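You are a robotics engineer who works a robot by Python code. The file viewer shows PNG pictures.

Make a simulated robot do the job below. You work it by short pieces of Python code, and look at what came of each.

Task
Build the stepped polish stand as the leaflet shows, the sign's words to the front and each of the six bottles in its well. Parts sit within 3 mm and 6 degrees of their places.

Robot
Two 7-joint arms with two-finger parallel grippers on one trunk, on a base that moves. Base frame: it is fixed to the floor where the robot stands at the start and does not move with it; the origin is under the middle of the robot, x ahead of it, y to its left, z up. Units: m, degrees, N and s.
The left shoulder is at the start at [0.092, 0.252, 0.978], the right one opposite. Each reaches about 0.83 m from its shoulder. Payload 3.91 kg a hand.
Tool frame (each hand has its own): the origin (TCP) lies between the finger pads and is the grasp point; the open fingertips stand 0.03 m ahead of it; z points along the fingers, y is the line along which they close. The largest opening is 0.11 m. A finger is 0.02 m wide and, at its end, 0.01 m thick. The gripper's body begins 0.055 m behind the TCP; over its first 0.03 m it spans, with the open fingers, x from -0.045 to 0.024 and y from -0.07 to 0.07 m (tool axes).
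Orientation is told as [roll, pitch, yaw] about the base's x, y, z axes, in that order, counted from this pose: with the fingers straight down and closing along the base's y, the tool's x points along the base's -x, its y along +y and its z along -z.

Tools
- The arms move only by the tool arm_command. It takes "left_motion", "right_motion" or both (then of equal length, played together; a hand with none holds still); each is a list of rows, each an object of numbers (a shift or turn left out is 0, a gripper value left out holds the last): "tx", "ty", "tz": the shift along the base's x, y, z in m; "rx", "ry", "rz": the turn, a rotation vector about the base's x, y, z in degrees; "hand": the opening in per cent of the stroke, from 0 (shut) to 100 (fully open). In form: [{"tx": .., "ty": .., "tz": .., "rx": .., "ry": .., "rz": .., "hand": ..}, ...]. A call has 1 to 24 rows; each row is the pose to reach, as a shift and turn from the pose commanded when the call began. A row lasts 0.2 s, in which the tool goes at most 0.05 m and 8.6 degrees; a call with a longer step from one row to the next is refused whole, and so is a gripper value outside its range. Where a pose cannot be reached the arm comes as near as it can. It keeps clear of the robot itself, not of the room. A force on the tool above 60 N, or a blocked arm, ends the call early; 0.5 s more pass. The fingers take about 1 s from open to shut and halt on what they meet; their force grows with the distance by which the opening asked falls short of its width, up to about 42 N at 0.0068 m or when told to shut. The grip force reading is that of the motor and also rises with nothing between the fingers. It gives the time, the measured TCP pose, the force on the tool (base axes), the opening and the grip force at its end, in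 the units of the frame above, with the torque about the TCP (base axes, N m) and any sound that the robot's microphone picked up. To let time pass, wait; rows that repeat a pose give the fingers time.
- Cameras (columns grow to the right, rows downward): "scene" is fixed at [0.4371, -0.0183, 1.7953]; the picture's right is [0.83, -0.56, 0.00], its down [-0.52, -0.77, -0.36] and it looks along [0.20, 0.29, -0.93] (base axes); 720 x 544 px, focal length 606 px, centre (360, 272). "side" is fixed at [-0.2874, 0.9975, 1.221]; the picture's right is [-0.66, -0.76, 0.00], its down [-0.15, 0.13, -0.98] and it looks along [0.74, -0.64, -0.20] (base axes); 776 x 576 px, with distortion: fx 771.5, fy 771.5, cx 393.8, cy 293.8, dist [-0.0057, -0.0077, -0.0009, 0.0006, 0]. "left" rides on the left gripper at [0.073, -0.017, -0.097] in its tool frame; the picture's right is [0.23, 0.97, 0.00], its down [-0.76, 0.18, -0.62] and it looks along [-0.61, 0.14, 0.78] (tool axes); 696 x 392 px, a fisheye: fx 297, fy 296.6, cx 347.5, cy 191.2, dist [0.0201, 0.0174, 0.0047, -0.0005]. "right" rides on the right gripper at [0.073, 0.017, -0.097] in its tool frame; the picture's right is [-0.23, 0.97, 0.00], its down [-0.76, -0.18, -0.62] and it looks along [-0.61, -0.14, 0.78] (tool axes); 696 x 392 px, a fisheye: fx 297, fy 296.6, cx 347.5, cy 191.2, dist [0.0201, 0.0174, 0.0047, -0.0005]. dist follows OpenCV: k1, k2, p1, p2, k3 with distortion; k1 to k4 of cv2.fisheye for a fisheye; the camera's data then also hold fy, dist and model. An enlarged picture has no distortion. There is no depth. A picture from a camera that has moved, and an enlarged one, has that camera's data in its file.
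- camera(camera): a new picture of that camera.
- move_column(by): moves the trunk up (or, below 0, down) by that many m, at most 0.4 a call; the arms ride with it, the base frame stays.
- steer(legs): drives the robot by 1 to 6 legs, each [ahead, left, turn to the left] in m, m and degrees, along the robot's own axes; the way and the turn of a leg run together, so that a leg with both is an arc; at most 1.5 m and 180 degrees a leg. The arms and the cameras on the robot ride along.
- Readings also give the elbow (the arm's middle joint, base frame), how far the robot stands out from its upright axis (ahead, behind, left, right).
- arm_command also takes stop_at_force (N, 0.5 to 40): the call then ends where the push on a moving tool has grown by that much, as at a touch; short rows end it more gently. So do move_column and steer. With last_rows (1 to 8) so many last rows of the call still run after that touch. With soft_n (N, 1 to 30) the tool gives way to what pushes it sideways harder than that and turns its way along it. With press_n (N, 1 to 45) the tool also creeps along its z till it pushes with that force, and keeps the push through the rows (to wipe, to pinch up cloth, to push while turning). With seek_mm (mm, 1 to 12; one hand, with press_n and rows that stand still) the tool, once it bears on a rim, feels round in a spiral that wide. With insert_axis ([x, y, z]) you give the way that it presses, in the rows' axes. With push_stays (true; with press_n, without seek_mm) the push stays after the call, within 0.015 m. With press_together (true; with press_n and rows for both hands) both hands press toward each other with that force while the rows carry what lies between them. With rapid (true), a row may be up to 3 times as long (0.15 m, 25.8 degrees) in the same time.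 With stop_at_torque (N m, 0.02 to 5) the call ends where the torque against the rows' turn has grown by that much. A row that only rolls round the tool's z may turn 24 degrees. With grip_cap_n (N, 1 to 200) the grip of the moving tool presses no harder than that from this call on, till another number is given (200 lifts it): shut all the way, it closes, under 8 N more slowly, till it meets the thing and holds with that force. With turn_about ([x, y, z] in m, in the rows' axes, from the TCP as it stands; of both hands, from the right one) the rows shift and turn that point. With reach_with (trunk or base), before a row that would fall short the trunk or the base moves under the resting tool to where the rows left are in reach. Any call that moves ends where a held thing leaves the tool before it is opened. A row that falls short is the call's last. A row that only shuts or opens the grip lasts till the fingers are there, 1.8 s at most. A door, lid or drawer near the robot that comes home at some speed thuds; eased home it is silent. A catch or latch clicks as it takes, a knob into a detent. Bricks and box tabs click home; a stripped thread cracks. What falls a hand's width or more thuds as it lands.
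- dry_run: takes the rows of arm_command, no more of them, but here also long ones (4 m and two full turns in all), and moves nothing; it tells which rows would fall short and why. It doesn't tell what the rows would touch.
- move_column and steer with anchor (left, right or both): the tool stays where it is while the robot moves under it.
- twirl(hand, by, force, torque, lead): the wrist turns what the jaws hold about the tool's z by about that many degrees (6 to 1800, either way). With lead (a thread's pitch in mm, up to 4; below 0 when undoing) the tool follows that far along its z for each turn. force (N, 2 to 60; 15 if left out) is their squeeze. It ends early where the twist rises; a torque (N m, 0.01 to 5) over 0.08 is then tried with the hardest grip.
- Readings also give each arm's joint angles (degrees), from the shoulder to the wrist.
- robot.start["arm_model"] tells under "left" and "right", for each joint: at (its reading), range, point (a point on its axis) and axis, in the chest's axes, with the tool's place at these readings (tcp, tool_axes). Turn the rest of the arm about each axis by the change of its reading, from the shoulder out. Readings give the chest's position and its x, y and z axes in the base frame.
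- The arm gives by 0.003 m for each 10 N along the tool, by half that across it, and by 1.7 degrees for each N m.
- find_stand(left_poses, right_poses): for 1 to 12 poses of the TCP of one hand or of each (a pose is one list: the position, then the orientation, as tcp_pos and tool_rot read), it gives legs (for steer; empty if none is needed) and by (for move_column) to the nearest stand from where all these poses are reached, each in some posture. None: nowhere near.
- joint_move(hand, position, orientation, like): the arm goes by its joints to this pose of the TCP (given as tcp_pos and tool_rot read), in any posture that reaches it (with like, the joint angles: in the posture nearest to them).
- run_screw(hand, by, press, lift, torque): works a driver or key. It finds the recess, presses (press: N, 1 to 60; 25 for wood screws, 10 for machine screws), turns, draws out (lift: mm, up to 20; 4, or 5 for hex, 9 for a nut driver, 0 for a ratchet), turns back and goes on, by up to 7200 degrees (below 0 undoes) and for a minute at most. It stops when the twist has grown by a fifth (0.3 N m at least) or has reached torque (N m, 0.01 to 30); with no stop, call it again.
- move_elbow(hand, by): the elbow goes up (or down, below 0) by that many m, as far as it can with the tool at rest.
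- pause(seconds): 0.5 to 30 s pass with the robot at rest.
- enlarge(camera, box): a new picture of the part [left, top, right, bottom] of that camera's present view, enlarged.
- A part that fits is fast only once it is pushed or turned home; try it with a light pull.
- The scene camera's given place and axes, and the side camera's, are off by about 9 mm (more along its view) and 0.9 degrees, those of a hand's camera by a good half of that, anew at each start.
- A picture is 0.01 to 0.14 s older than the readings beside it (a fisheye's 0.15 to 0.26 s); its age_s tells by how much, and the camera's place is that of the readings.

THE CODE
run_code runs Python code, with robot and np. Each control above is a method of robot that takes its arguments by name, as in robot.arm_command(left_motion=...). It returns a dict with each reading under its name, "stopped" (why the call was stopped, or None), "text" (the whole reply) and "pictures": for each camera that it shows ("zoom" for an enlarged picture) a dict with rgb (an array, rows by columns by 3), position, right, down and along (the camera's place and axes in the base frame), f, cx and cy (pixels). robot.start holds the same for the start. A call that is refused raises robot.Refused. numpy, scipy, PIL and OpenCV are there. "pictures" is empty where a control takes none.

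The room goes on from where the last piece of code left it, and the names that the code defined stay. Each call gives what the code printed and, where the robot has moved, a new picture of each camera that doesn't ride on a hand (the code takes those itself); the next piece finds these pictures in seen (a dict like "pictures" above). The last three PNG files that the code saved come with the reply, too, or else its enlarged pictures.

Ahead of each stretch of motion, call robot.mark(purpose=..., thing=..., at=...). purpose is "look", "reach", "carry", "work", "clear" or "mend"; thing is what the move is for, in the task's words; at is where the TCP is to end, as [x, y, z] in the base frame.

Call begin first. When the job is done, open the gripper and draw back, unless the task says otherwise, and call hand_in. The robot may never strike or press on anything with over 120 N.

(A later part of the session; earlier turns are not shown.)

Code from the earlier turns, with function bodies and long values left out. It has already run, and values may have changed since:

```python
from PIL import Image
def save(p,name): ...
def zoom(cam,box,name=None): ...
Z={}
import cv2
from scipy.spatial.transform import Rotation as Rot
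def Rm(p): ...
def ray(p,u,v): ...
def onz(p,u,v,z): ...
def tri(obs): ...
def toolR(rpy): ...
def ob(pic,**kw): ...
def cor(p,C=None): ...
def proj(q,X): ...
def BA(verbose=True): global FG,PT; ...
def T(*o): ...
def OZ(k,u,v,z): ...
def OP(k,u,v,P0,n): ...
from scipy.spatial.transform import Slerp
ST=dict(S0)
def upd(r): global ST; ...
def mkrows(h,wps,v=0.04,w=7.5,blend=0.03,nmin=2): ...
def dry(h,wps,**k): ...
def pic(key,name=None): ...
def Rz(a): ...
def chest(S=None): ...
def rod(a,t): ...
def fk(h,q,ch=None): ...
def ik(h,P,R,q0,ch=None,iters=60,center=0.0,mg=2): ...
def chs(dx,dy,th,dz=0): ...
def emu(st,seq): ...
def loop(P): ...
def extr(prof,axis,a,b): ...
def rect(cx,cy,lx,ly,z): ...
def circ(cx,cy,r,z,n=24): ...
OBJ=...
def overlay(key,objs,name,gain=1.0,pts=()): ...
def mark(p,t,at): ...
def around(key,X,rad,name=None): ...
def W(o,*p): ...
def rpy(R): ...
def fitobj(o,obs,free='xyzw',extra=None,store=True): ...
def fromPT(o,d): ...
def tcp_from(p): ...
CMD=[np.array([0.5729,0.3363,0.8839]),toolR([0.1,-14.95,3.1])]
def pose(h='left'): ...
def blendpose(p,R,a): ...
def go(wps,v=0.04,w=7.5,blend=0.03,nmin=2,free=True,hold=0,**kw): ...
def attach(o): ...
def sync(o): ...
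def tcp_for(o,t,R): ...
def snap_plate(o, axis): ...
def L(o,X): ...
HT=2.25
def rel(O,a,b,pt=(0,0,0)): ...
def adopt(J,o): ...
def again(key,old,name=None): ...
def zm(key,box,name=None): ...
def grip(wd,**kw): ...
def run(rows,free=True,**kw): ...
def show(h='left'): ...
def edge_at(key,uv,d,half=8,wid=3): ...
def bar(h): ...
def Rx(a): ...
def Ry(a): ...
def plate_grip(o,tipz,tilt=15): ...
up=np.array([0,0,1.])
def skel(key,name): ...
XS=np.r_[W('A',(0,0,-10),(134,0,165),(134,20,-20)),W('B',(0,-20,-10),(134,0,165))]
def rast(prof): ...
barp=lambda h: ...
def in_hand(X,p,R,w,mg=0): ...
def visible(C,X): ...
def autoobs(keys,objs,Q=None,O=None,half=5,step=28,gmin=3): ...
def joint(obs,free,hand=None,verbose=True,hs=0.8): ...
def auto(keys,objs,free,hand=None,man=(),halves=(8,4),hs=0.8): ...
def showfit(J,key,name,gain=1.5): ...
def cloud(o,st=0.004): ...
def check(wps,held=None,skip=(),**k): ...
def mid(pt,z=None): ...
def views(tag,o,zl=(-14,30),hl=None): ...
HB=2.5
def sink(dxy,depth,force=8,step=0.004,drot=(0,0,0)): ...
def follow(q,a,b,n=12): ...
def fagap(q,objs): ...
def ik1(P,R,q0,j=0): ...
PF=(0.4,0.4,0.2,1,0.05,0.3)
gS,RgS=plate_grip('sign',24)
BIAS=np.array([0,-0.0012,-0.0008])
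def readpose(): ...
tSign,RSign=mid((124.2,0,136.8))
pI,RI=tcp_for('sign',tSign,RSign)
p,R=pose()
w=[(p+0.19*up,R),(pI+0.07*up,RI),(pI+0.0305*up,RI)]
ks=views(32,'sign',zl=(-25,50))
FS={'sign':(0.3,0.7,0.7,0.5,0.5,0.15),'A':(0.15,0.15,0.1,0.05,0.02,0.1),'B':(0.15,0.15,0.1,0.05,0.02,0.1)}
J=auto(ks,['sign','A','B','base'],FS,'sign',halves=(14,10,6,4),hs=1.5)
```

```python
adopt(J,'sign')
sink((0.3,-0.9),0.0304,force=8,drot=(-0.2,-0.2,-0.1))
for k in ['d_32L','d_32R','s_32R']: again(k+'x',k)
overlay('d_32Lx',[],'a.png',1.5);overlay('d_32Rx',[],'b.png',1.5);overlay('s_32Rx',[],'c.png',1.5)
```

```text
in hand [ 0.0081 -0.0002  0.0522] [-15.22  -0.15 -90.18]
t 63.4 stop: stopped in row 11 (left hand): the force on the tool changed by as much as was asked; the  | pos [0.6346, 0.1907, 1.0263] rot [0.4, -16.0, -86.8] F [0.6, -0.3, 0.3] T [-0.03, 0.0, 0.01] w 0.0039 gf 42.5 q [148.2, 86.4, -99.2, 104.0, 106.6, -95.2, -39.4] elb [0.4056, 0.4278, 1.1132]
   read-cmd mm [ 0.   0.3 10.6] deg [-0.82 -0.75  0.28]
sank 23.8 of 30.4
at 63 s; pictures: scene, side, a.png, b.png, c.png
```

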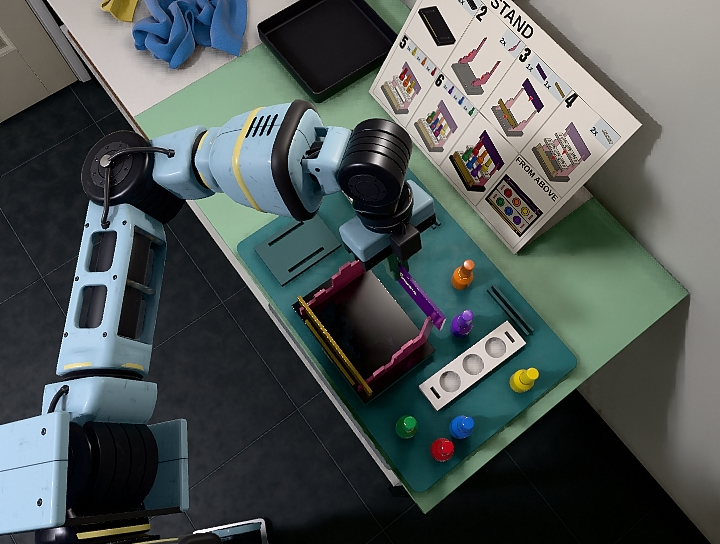

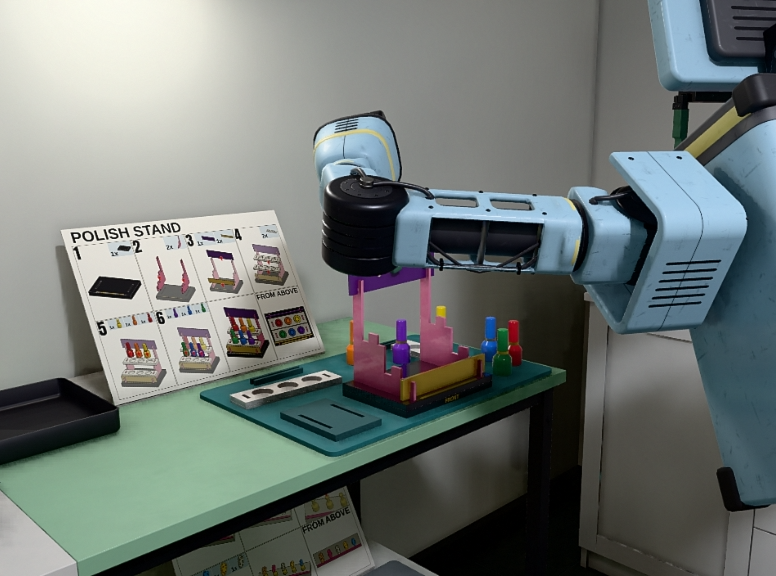

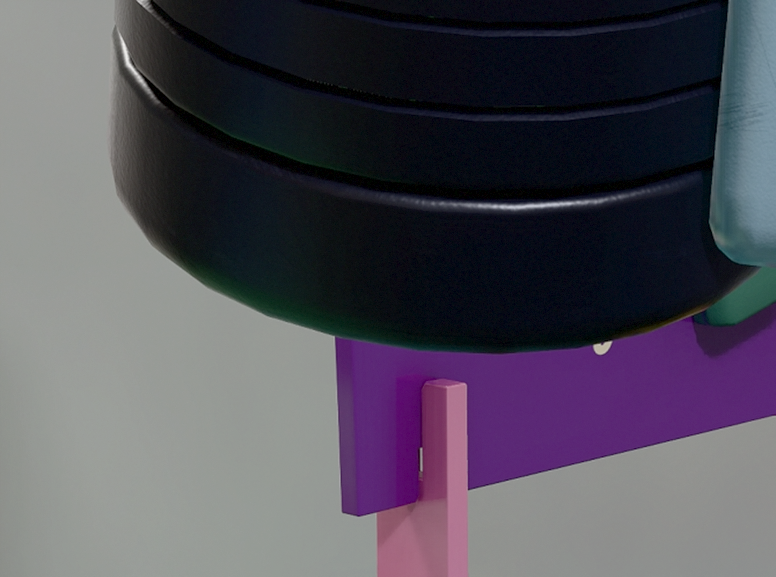

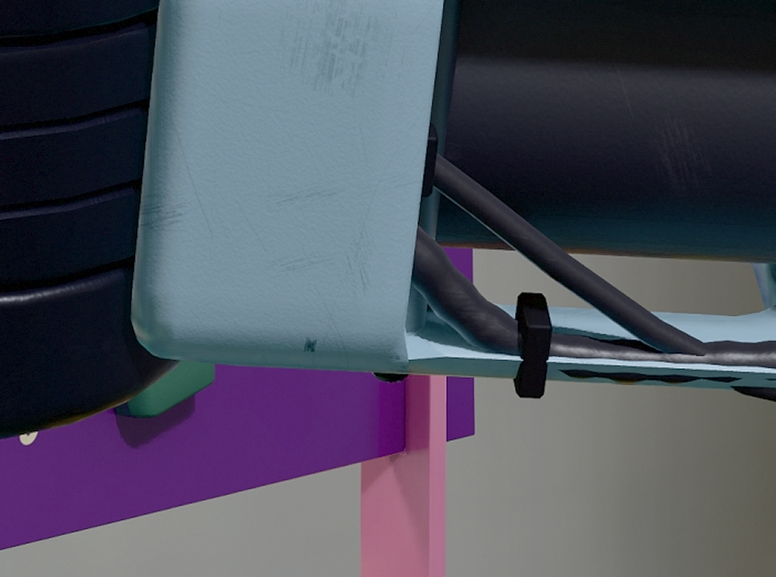

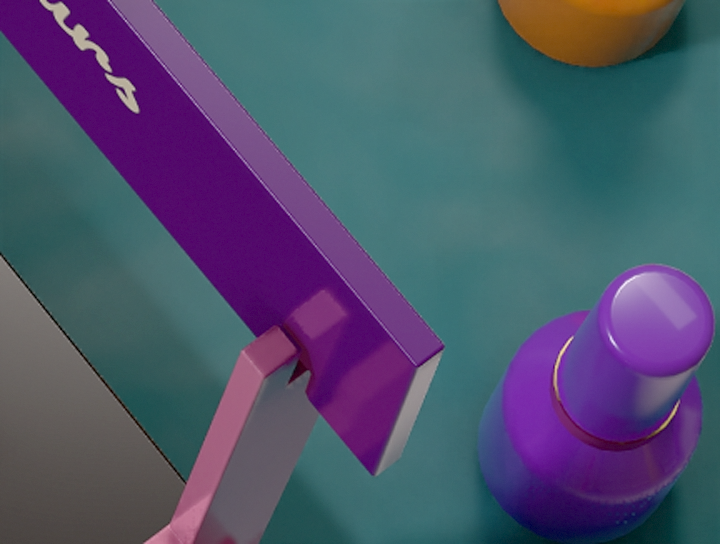

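```python
CMD[1]=readpose()[1];sync('sign')
ks=views(33,'sign',zl=(-25,50))+['d_32Lx','d_32Rx','s_32Rx']
man=[('d_32Lx','sign',(-HB,94.6,0),(359,517)),('d_32Rx','sign',(-HB,-94.6,0),(475,434)),('s_32Rx','sign',(-HB,-94.6,0),(373,476)),('s_32Rx','sign',(-HB,-94.6,51.3),(417,367)),('s_32Rx','sign',(HB,-94.6,51.3),(445,347)),
('d_32Lx','A',((133.8,HT,100),(133.8,HT,160)),(377,550),0.5),('d_32Lx','A',((114.6,-HT,100),(114.6,-HT,160)),(467.5,550),0.5),
('d_32Rx','B',((133.8,HT,100),(133.8,HT,160)),(361,520),0.5),('d_32Rx','B',((114.6,-HT,100),(114.6,-HT,160)),(444.5,520),0.5)]
J=auto(ks,['sign','A','B','base','sh1','sh2'],{'sign':(0.5,1.5,1.5,3,1,0.4),'A':(0.3,0.3,0.1,1,0.1,0.2),'B':(0.3,0.3,0.1,1,0.1,0.2)},'sign',man=man,halves=(8,6,4),hs=1.5)
for n,s in(('A',1),('B',-1)): print(n,rel(J['O'],'sign',n,(0,s*77,0)),rel(J['O'],n,'base',(124.2,0,146.8)))
showfit(J,'l_33','a.png');showfit(J,'s_32Rx','c.png')
overlay('d_32R',[],'b.png',1.5)
```

```text
hand [-0.08 -0.02  0.94  0.06  0.18 -0.03] fixed cams [-0.32 -0.49  0.01  0.02] cost 73.8
  sign [ 0.07 -1.23 -0.77 -0.92  0.08 -0.06] sd [0.13 0.12 0.54 0.11 0.09 0.08]
  A [-0.3   0.03  0.01  0.6  -0.02  0.09] sd [0.23 0.27 0.1  0.17 0.09 0.23]
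  B [ 0.01  0.17  0.04  0.09 -0.04 -0.09] sd [0.18 0.24 0.12 0.06 0.08 0.17]
   d_33L/sign:16@0.33 d_33L/A:16@0.82 d_33R/sign:3@0.11 d_33R/B:11@0.72 s_33L/sign:2@0.04 s_33L/A:6@0.33 s_33L/sh1:11@1.64 s_33R/sign:24@0.35 s_33R/B:31@0.76 s_33R/base:3@0.04 l_33/sign:22@0.26 l_33/A:13@0.44 l_33/B:25@0.53 l_33/base:13@0.57 l_33/sh1:14@0.33 l_33/sh2:21@0.19 d_32Lx/sign:16@0.11 d_32Lx/A:11@0.70 d_32Rx/sign:3@0.15 d_32Rx/B:5@0.96 s_32Rx/sign:27@0.31 s_32Rx/B:24@0.68 s_32Rx/base:3@0.12 d_32Lx/sign:2@0.43(max 0.7) d_32Rx/sign:2@1.03(max 1.5) s_32Rx/sign:6@0.92(max 1.8)
A (array([125.21,  -1.01, 141.28]), array([-2.28, -0.17,  0.26])) (array([ 57.  ,  75.47, 147.71]), array([ 0.64, -0.03, -0.19]))
B (array([124.96,  -2.12, 146.01]), array([-1.77, -0.15,  0.31])) (array([ 57.43, -77.3 , 147.36]), array([ 0.13, -0.05, -0.25]))
at 63 s; pictures: a.png, c.png, b.png
```

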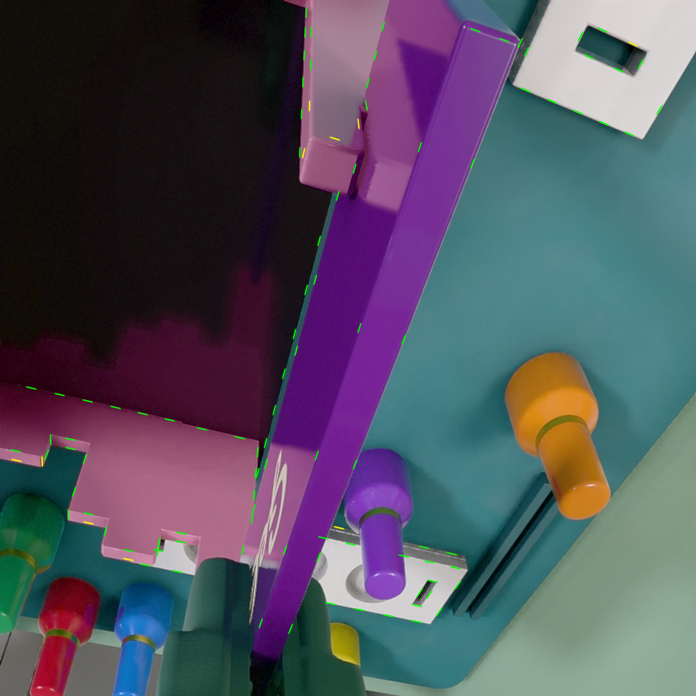

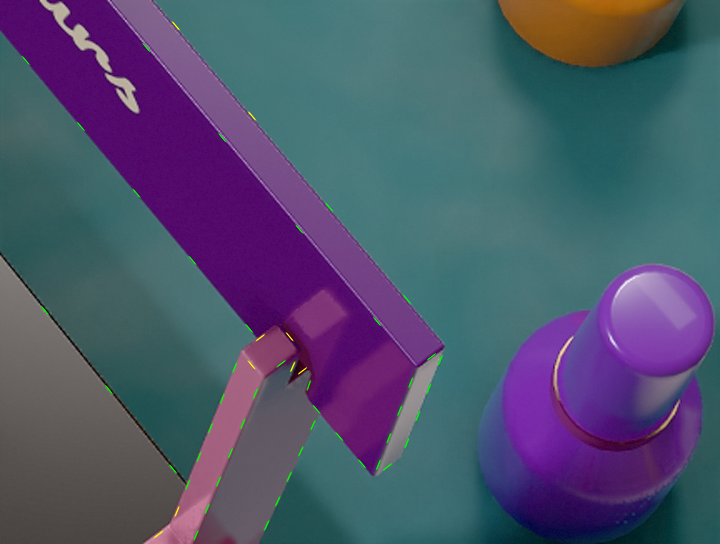

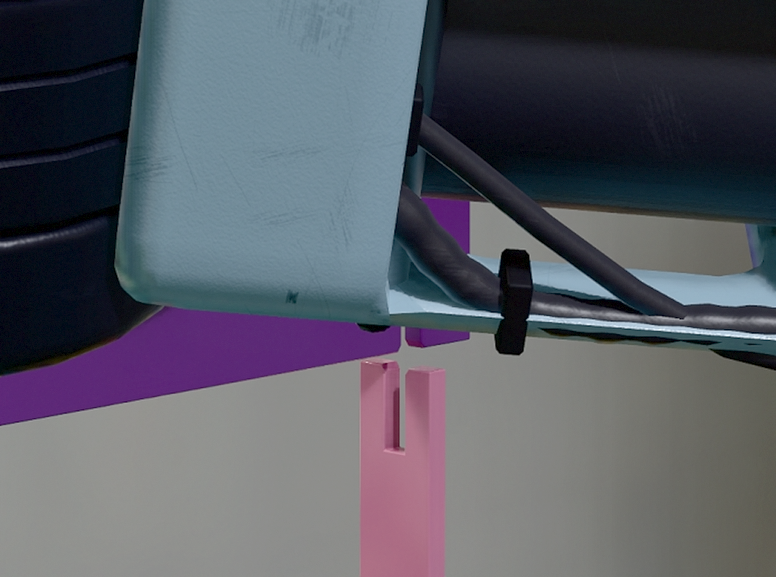

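```python
adopt(J,'sign');p,R=pose();piv=W('sign',(0,0,0))[0]
mark('mend','sign',p-0.007*up)
rows=[]
for dy,a,z in [(1.0,0,0.6),(1.8,0,0.6),(1.8,0.5,-0.4),(1.7,1.0,-1.5),(1.7,1.2,-3.5),(1.7,1.2,-6),(1.7,1.2,-8.5),(1.7,1.2,-10.5),(1.7,1.2,-10.5),(1.7,1.2,-10.5)]:
    rv=Rz(3.35)@[a,0,0]; d=Rot.from_rotvec(rv,degrees=True).apply(p-piv)-(p-piv)+Rz(3.35)@[-0.0005,dy/1000,z/1000]
    rows.append(dict(zip(['tx','ty','tz','rx','ry','rz'],map(float,np.r_[d,rv]))))
run(rows,free=False,stop_at_force=8);print('sank',(p[2]-readpose()[0][2])*1000)
for k in ['d_32L','d_32R','s_32R']: again(k+'x',k)
overlay('d_32Lx',[],'a.png',1.5);overlay('d_32Rx',[],'b.png',1.5);overlay('s_32Rx',[],'c.png',1.5)
```

```text
in hand [ 0.0071 -0.0002  0.0533] [-14.3   -0.06 -90.14]
t 65.4 stop: stopped in row 8 (left hand): the force on the tool changed by as much as was asked; the c | pos [0.6333, 0.1916, 1.0232] rot [0.1, -14.9, -86.5] F [0.4, 0.7, 0.7] T [-0.1, -0.01, 0.03] w 0.0039 gf 41.4 q [147.4, 86.1, -98.8, 104.2, 106.1, -95.7, -38.8] elb [0.4056, 0.4303, 1.1106]
   read-cmd mm [-0.6  0.4  7.2] deg [-0.18  0.03  0.25]
sank 3.1037493950936135
at 65 s; pictures: scene, side, a.png, b.png, c.png
```

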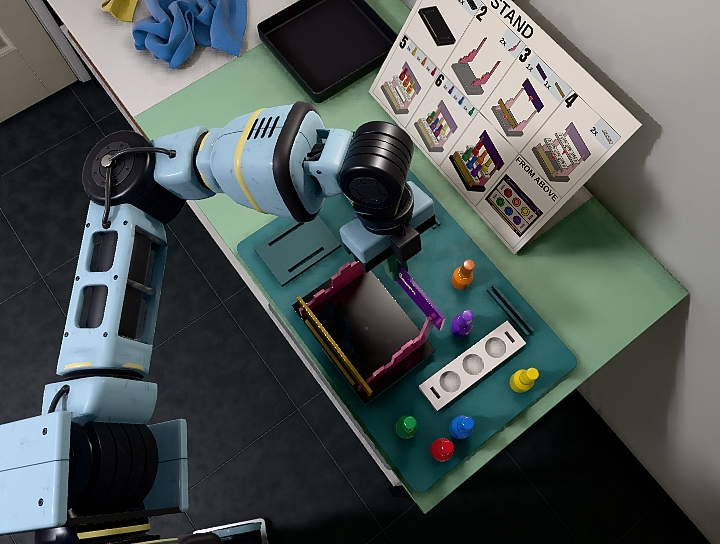

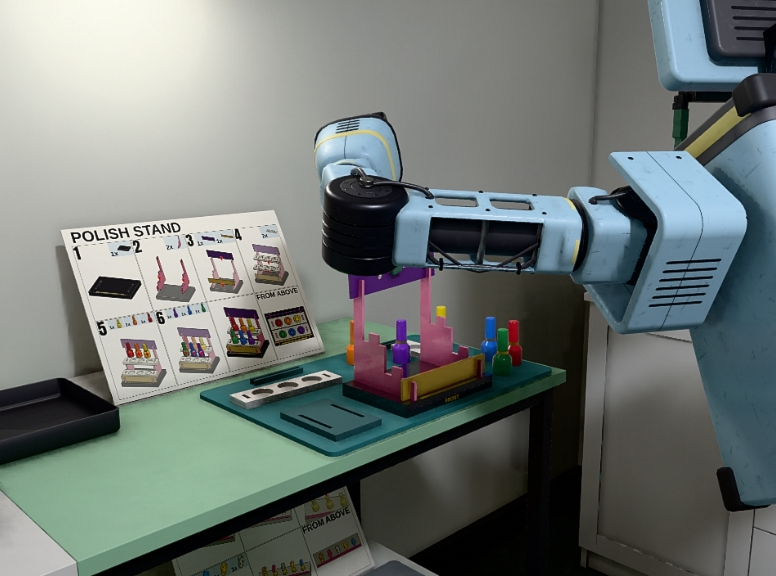

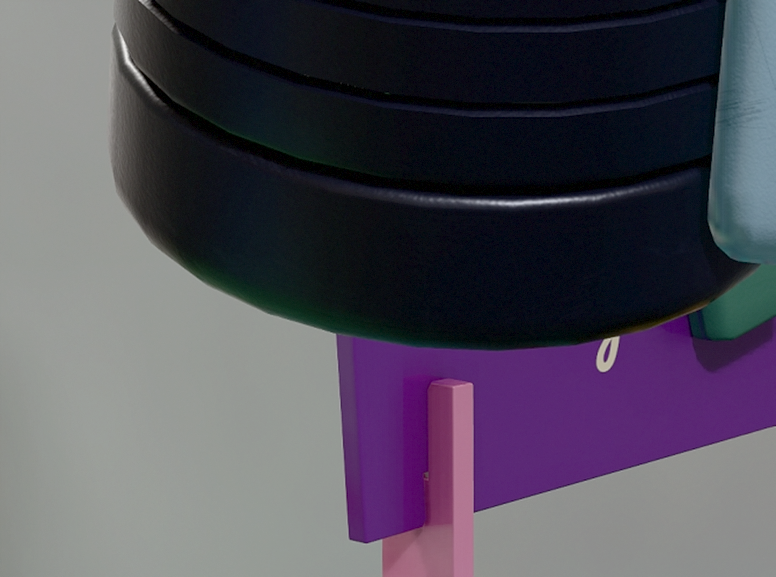

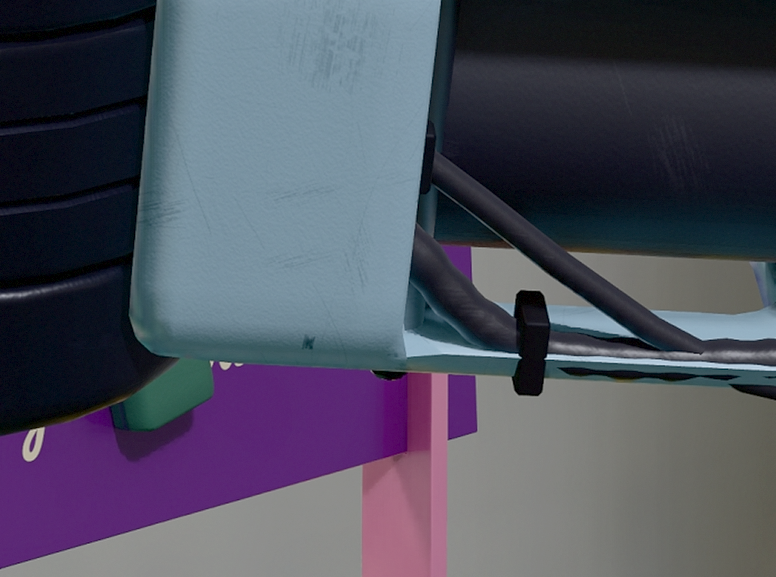

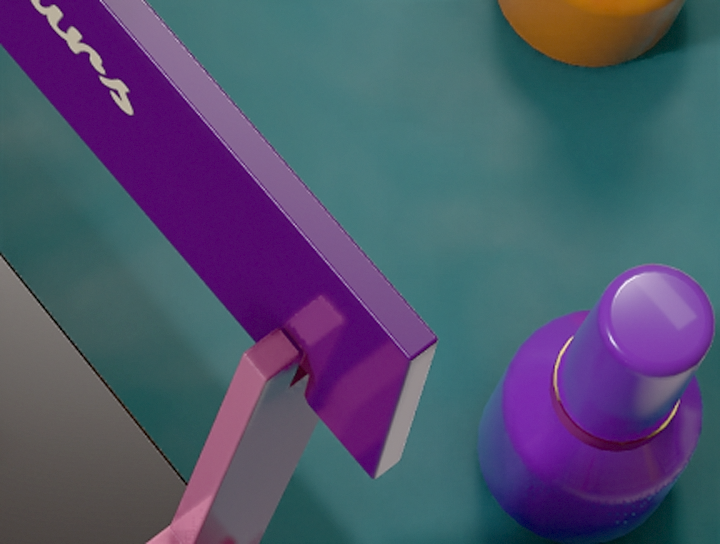

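```python
CMD[1]=readpose()[1];sync('sign')
ks=views(34,'sign',zl=(-25,50))+['d_32Lx','d_32Rx','s_32Rx']
man=[('d_32Lx','sign',(-HB,94.6,0),(366,543)),('d_32Rx','sign',(-HB,-94.6,0),(477.5,433)),('s_32Rx','sign',(-HB,-94.6,0),(373,479)),('s_32Rx','sign',(-HB,-94.6,51.3),(411,361)),('s_32Rx','sign',(HB,-94.6,51.3),(439,341)),
('d_32Lx','A',((133.8,HT,100),(133.8,HT,160)),(382.5,560),0.5),('d_32Lx','A',((114.6,-HT,100),(114.6,-HT,160)),(473,550),0.5),
('d_32Rx','B',((133.8,HT,100),(133.8,HT,160)),(362.5,520),0.5),('d_32Rx','B',((114.6,-HT,100),(114.6,-HT,160)),(446.5,520),0.5)]
FS2={'sign':(0.5,1.5,1.5,3,1,0.4),'A':(0.3,0.3,0.1,1,0.1,0.2),'B':(0.3,0.3,0.1,1,0.1,0.2)}
J=auto(ks,['sign','A','B','base','sh1','sh2'],FS2,'sign',man=man,halves=(8,6,4),hs=1.5)
def rep(J):
    for n,s in(('A',1),('B',-1)): print(n,rel(J['O'],'sign',n,(0,s*77,0)),rel(J['O'],n,'base',(124.2,0,146.8)))
    print('sign',rel(J['O'],'sign','base'))
rep(J)
around('s_35',W('B',(124,0,150)),9,'a.png');around('d_35',W('B',(124,0,146)),9,'b.png')
for k,n in (('s_35','a.png'),('d_35','b.png')):
    im=Z[k]['rgb'];h,w=im.shape[:2];Image.fromarray((255*(cv2.resize(im[h//2-90:h//2+90,w//2-110:w//2+110],None,fx=4,fy=4,interpolation=cv2.INTER_CUBIC)/255.)**0.6).astype(np.uint8)).save(n)
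showfit(J,'l_34','c.png')
```

```text
hand [-0.19  0.    0.67  0.05  0.2   0.02] fixed cams [-0.41 -0.76 -0.04 -0.17] cost 79.0
  sign [ 0.07 -2.09 -0.03 -2.65  0.07 -0.01] sd [0.13 0.11 0.56 0.11 0.09 0.08]
  A [-1.05 -0.39  0.04  0.78  0.    0.03] sd [0.23 0.38 0.12 0.18 0.09 0.19]
  B [-0.05  0.06  0.03  0.25 -0.05 -0.13] sd [0.19 0.22 0.11 0.06 0.09 0.18]
   d_34L/sign:19@0.27 d_34L/A:19@0.67 d_34R/sign:4@0.20 d_34R/B:13@0.78 s_34L/sign:2@0.14 s_34L/A:6@0.52 s_34L/sh1:7@1.26 s_34R/sign:24@0.34 s_34R/B:30@0.64 s_34R/base:3@0.45 l_34/sign:24@0.41 l_34/A:18@0.50 l_34/B:23@0.43 l_34/base:13@0.70 l_34/sh1:17@0.45 l_34/sh2:20@0.39 d_32Lx/sign:18@0.25 d_32Lx/A:11@0.84 d_32Rx/sign:4@0.30 d_32Rx/B:5@0.95 s_32Rx/sign:27@0.34 s_32Rx/B:22@0.74 s_32Rx/base:3@0.47 d_32Lx/sign:2@0.17(max 0.2) d_32Rx/sign:2@1.14(max 2.0) s_32Rx/sign:6@0.62(max 2.6)
A (array([124.75,  -0.73, 136.6 ]), array([-4.03,  0.12,  0.57])) (array([ 56.31,  74.52, 147.7 ]), array([ 0.82, -0.01, -0.25]))
B (array([124.61,  -1.97, 145.55]), array([-3.49,  0.17,  0.61])) (array([ 57.33, -77.85, 147.36]), array([ 0.29, -0.06, -0.29]))
sign (array([ 57.3 ,  -2.94, 141.8 ]), array([-3.2 ,  0.1 ,  0.32]))
at 65 s; pictures: a.png, b.png, c.png
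```

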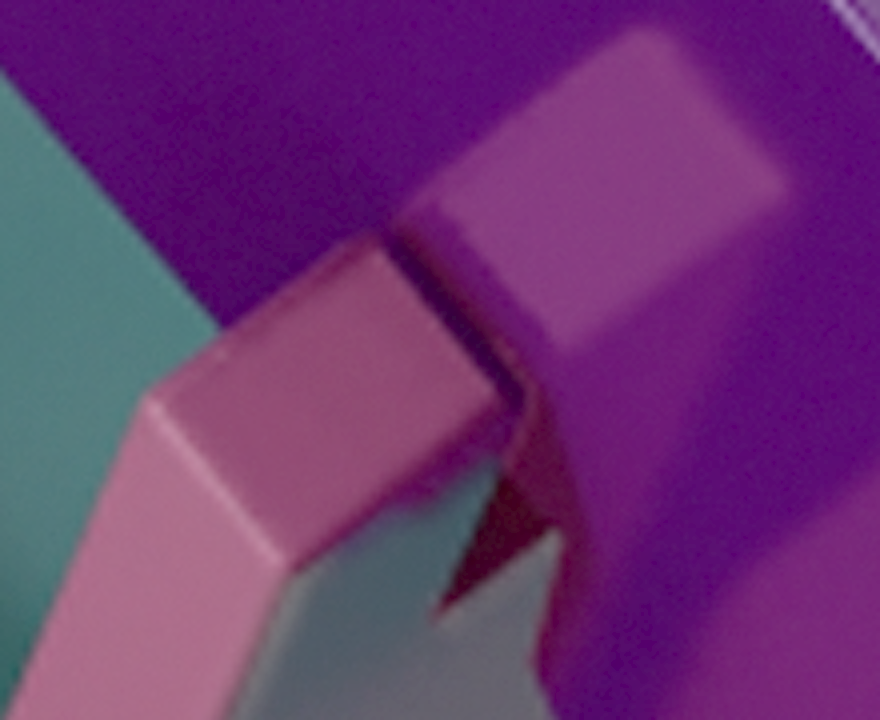

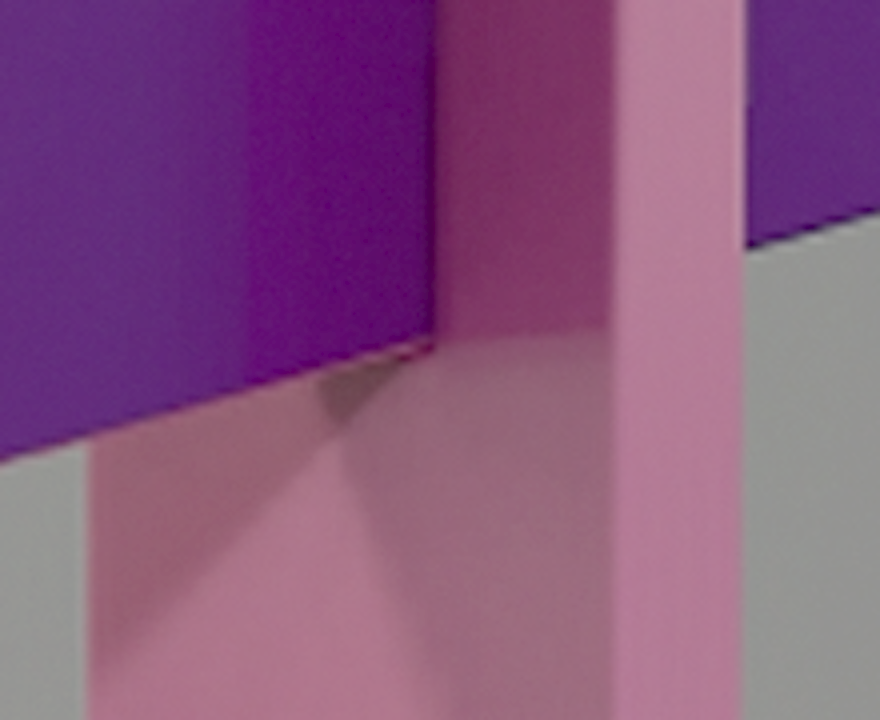

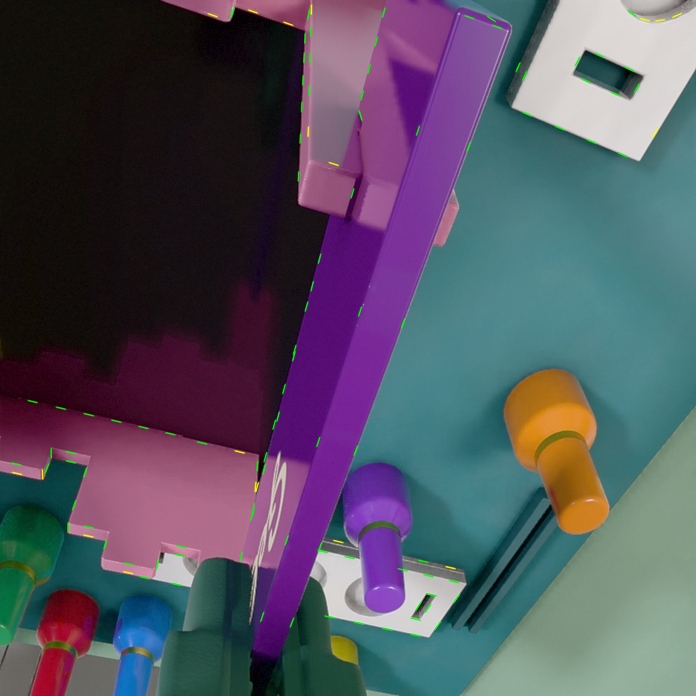

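```python
adopt(J,'sign');p,R=pose()
pI,RI=tcp_for('sign',tSign+RSign@[0.0003,0.0004,0],RSign)
mark('mend','sign',pI)
t0,Rs0=OBJ['sign'][1:];rj0=W('sign',(0,-77,0))[0];rj1=tSign+RSign@[0.0003,-0.077+0.0004,0.0125]
sl=Slerp([0,1],Rot.from_matrix([Rs0,RSign]));rows=[]
for fz,f in [(0.8,0.1),(1,0.45),(1,0.8),(1,1),(1,1),(1,1)]:
    rj=rj0+(rj1-rj0)*[f,f,fz];Rr=sl(f).as_matrix();pp,RR=tcp_for('sign',rj+Rr@[0,0.077,0],Rr)
    rows.append(dict(zip(['tx','ty','tz','rx','ry','rz'],map(float,np.r_[pp-p,Rot.from_matrix(RR@R.T).as_rotvec(degrees=True)]))))
run(rows);sync('sign')
ks=views(36,'sign',zl=(-25,50))
J=auto(ks,['sign','A','B','base','sh1','sh2'],{'sign':(0.2,0.7,0.7,1,0.3,0.2),'A':(0.3,0.3,0.1,1,0.1,0.2),'B':(0.3,0.3,0.1,1,0.1,0.2)},'sign',halves=(14,10,6,4),hs=1.5);rep(J)
showfit(J,'d_36L','a.png');showfit(J,'d_36R','b.png');showfit(J,'s_36R','c.png')
```

```text
in hand [ 0.0051 -0.0001  0.0538] [-11.65   0.01 -90.15]
t 66.7 stop:  | pos [0.6348, 0.1924, 1.0326] rot [0.0, -11.0, -87.0] F [-0.8, 0.0, 0.2] T [0.03, 0.01, -0.02] w 0.0039 gf 42.2 q [147.9, 83.8, -98.1, 103.4, 104.7, -99.6, -37.8] elb [0.4109, 0.4225, 1.1199]
    {'left_mean force': [-0.29, -0.17, -0.16]}
   read-cmd mm [ 0.7  0.2 -0.3] deg [ 0.67  0.05 -0.19]
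hand [ 0.26 -0.43  0.91  0.7   0.28 -0.03] fixed cams [-0.49 -0.24 -0.06 -0.13] cost 66.7
  sign [-0.11  0.06  0.33 -0.19  0.07 -0.04] sd [0.12 0.14 0.35 0.14 0.1  0.08]
  A [-0.19 -0.12  0.01  0.18 -0.02  0.42] sd [0.22 0.25 0.1  0.11 0.08 0.28]
  B [-0.26  0.17  0.04  0.16 -0.21  0.04] sd [0.28 0.26 0.11 0.09 0.14 0.17]
   d_36L/sign:18@0.30 d_36L/A:25@0.63 d_36R/sign:5@0.10 d_36R/B:14@0.68 s_36L/sign:2@0.20 s_36L/A:3@1.34 s_36L/sh1:1@1.21 s_36R/sign:24@0.36 s_36R/B:26@0.61 s_36R/base:3@0.05 l_36/sign:26@0.39 l_36/A:27@0.71 l_36/B:25@0.45 l_36/base:15@0.34 l_36/sh1:28@0.49 l_36/sh2:20@0.39
A (array([125.01,   1.08, 151.12]), array([ 0.5 ,  0.34, -0.22])) (array([ 57.13,  76.72, 147.7 ]), array([ 0.23, -0.02,  0.14]))
B (array([125.24,   1.13, 149.32]), array([0.53, 0.54, 0.04])) (array([ 56.7 , -77.32, 147.54]), array([ 0.2 , -0.22, -0.11]))
sign (array([ 57.84,   0.79, 151.05]), array([ 0.73,  0.32, -0.07]))
at 67 s; pictures: scene, side, a.png, b.png, c.png
```

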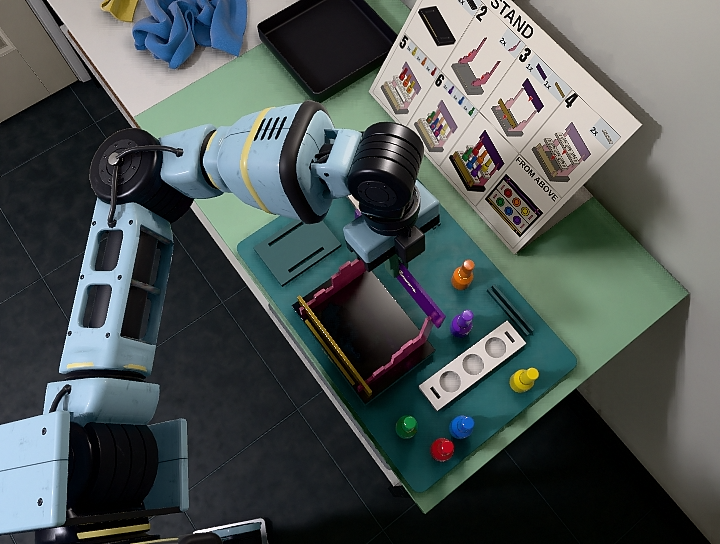

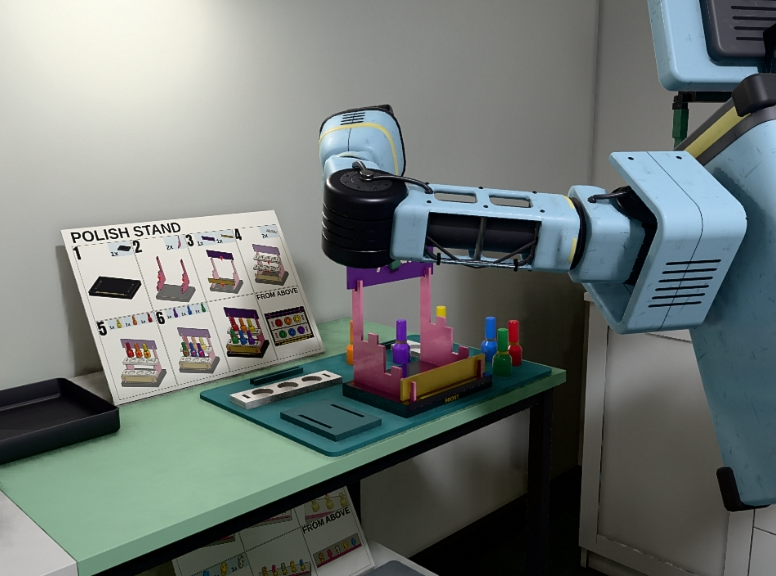

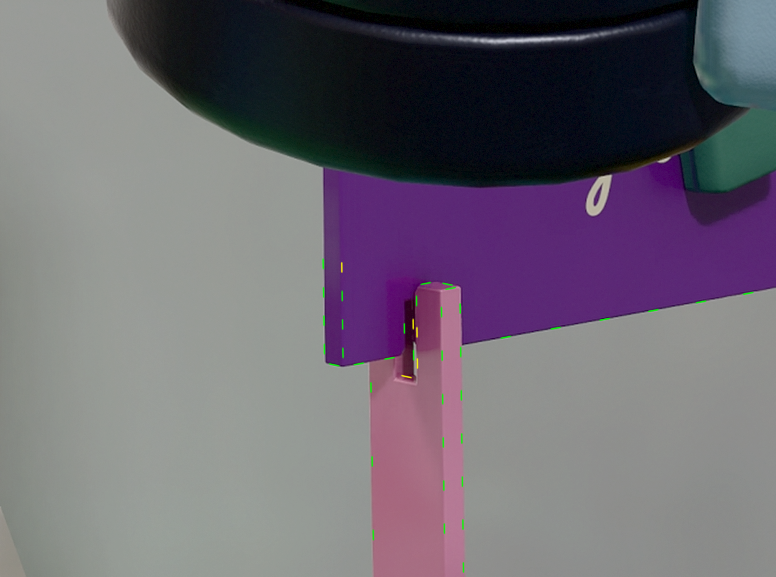

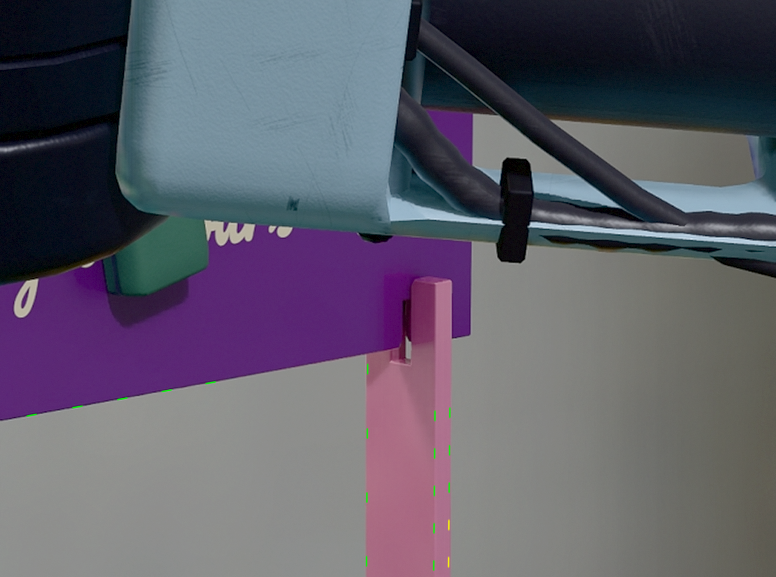

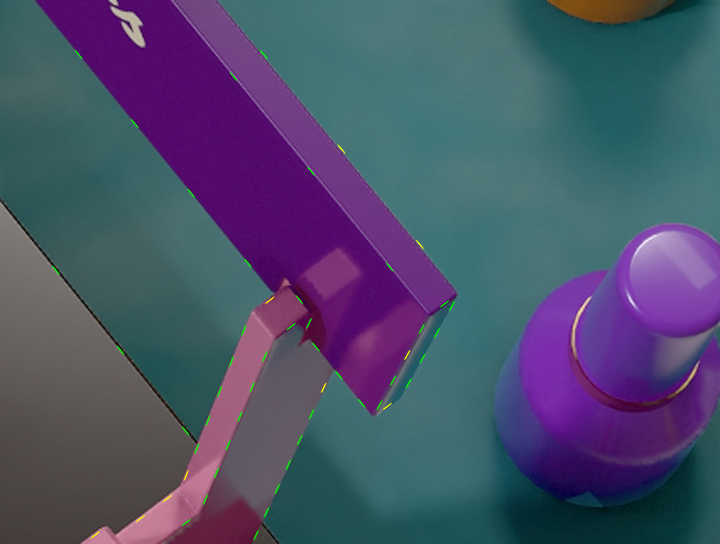

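```python
adopt(J,'sign')
d=Rz(3.35)@[-0.0004,-0.0003,0]
run([dict(tx=d[0],ty=d[1],tz=-0.0012,rx=-0.1),dict(tx=d[0],ty=d[1],tz=-0.003,rx=-0.15),dict(tx=d[0],ty=d[1],tz=-0.003,rx=-0.15)]);sync('sign')
ks=views(37,'sign',zl=(-25,50))
FS3={'sign':(0.1,0.2,0.2,0.3,0.1,0.1),'A':(0.3,0.3,0.1,1,0.1,0.2),'B':(0.3,0.3,0.1,1,0.1,0.2)}
J=auto(ks,['sign','A','B','base','sh1','sh2'],FS3,'sign',halves=(12,8,6,4),hs=1.5);rep(J)
showfit(J,'d_37L','a.png');showfit(J,'d_37R','b.png');showfit(J,'s_37R','c.png')
```

```text
in hand [ 0.0051 -0.0002  0.0535] [-11.46   0.09 -90.13]
t 67.5 stop:  | pos [0.6339, 0.1907, 1.0305] rot [0.0, -11.0, -87.0] F [0.6, 0.4, -0.2] T [0.02, 0.01, 0.01] w 0.0039 gf 41.6 q [147.6, 84.2, -98.2, 103.9, 104.5, -99.1, -37.7] elb [0.4112, 0.4213, 1.1214]
   read-cmd mm [ 0.3  0.2 -0.4] deg [-0.1  -0.28 -0.13]
hand [-0.64  0.22 -0.26  0.1   0.07  0.08] fixed cams [-0.34 -0.08 -0.03 -0.06] cost 70.2
  sign [-0.01  0.06  0.07  0.02 -0.01 -0.02] sd [0.07 0.12 0.19 0.12 0.07 0.06]
  A [-0.69 -0.05 -0.01  0.17 -0.02  0.25] sd [0.24 0.23 0.1  0.12 0.09 0.26]
  B [-0.66  0.13  0.03 -0.02 -0.1   0.03] sd [0.26 0.24 0.11 0.08 0.13 0.17]
   d_37L/sign:19@0.17 d_37L/A:27@0.81 d_37R/sign:5@0.10 d_37R/B:13@0.58 s_37L/sign:1@0.10 s_37L/A:4@1.04 s_37L/sh1:1@1.90 s_37R/sign:24@0.33 s_37R/B:29@0.65 s_37R/base:3@0.04 l_37/sign:25@0.36 l_37/A:27@0.84 l_37/B:25@0.68 l_37/base:15@0.44 l_37/sh1:28@0.57 l_37/sh2:19@0.47
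A (array([124.57,   1.11, 147.76]), array([ 0.46,  0.32, -0.03])) (array([ 56.62,  76.67, 147.69]), array([ 0.21, -0.03, -0.03]))
B (array([124.44,   0.71, 146.24]), array([0.65, 0.4 , 0.07])) (array([ 56.6 , -76.92, 147.42]), array([ 0.02, -0.11, -0.12]))
sign (array([ 56.92,   0.79, 147.76]), array([ 0.67,  0.29, -0.05]))
at 67 s; pictures: scene, side, a.png, b.png, c.png
```

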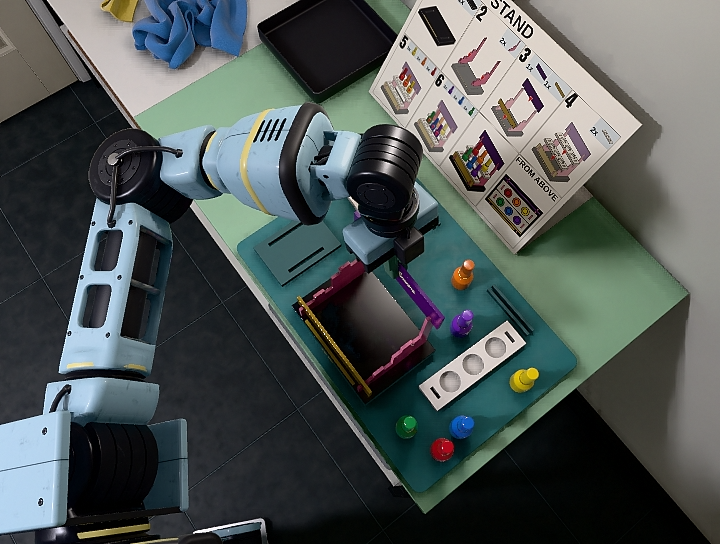

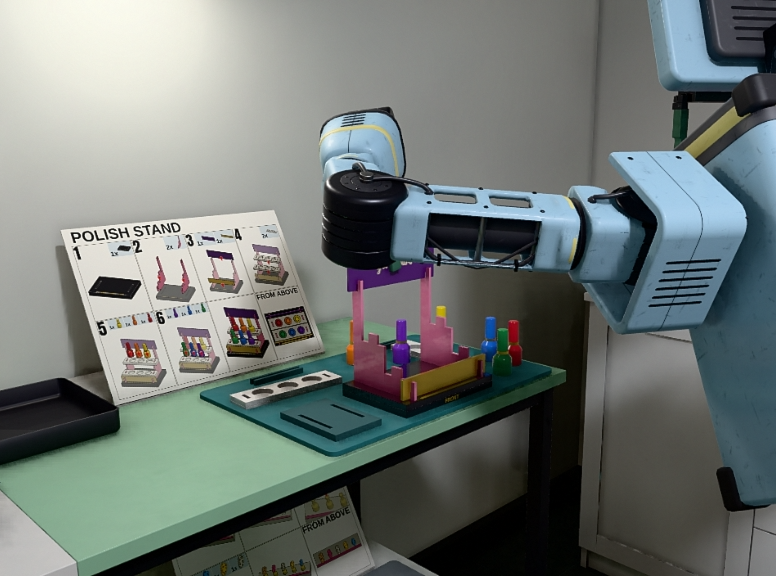

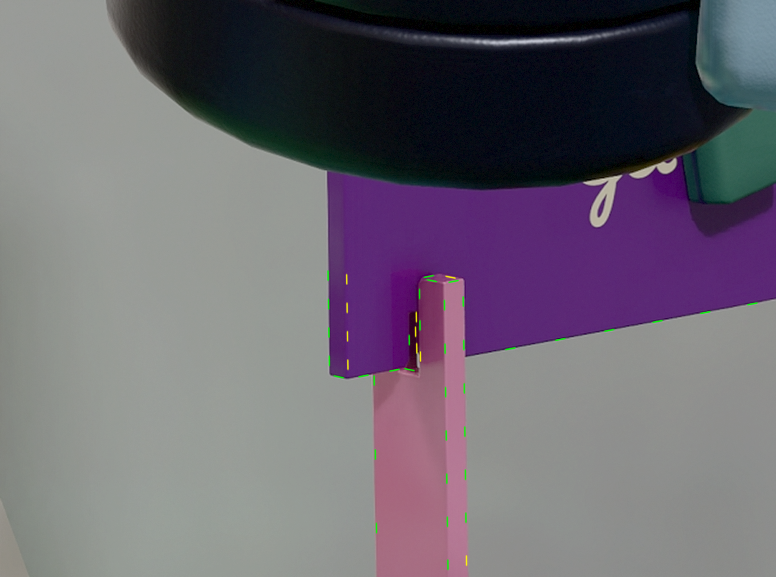

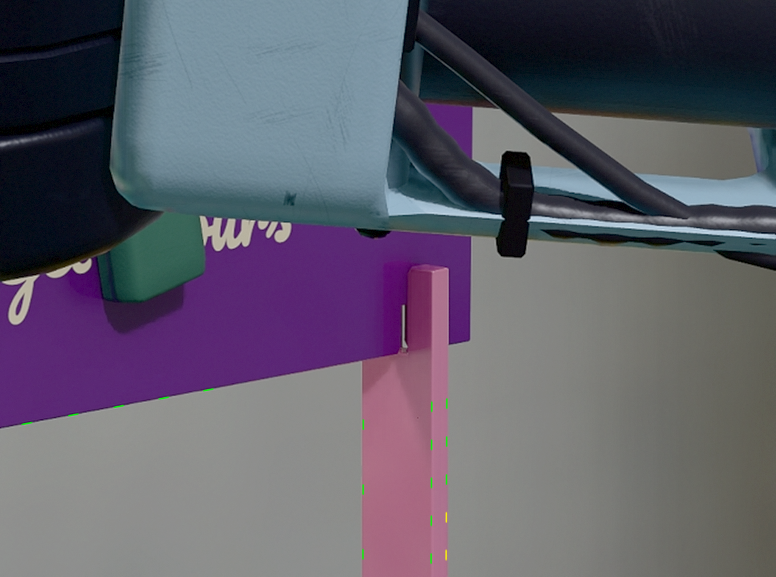

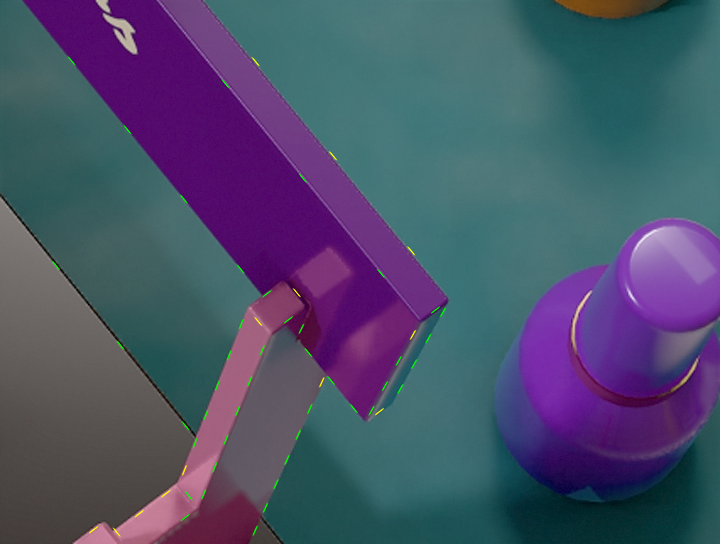

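```python
adopt(J,'sign')
mark('carry','sign',CMD[0]-0.0104*up)
sink((0,-0.5),0.0104,force=7,drot=(-0.1,0,0),step=0.003)
for k in ['d_37L','d_37R','s_37R']: again(k+'x',k)
overlay('d_37Lx',[],'a.png',1.5);overlay('d_37Rx',[],'b.png',1.5);overlay('s_37Rx',[],'c.png',1.5)
```

```text
in hand [ 0.0051 -0.0002  0.0534] [-11.49   0.08 -90.1 ]
t 69.6 stop:  | pos [0.6349, 0.1906, 1.018] rot [0.1, -11.6, -87.0] F [2.2, 0.2, 5.7] T [-0.23, -0.03, 0.04] w 0.0039 gf 42.4 q [146.2, 84.7, -98.5, 104.4, 104.1, -97.1, -38.1] elb [0.4095, 0.4228, 1.1164]
    {'left_mean force': [-0.22, 0.24, 5.97]}
   read-cmd mm [ 1.3 -0.5  1.8] deg [-0.67 -0.34 -0.17]
sank 12.6 of 10.4
at 70 s; pictures: scene, side, a.png, b.png, c.png
```

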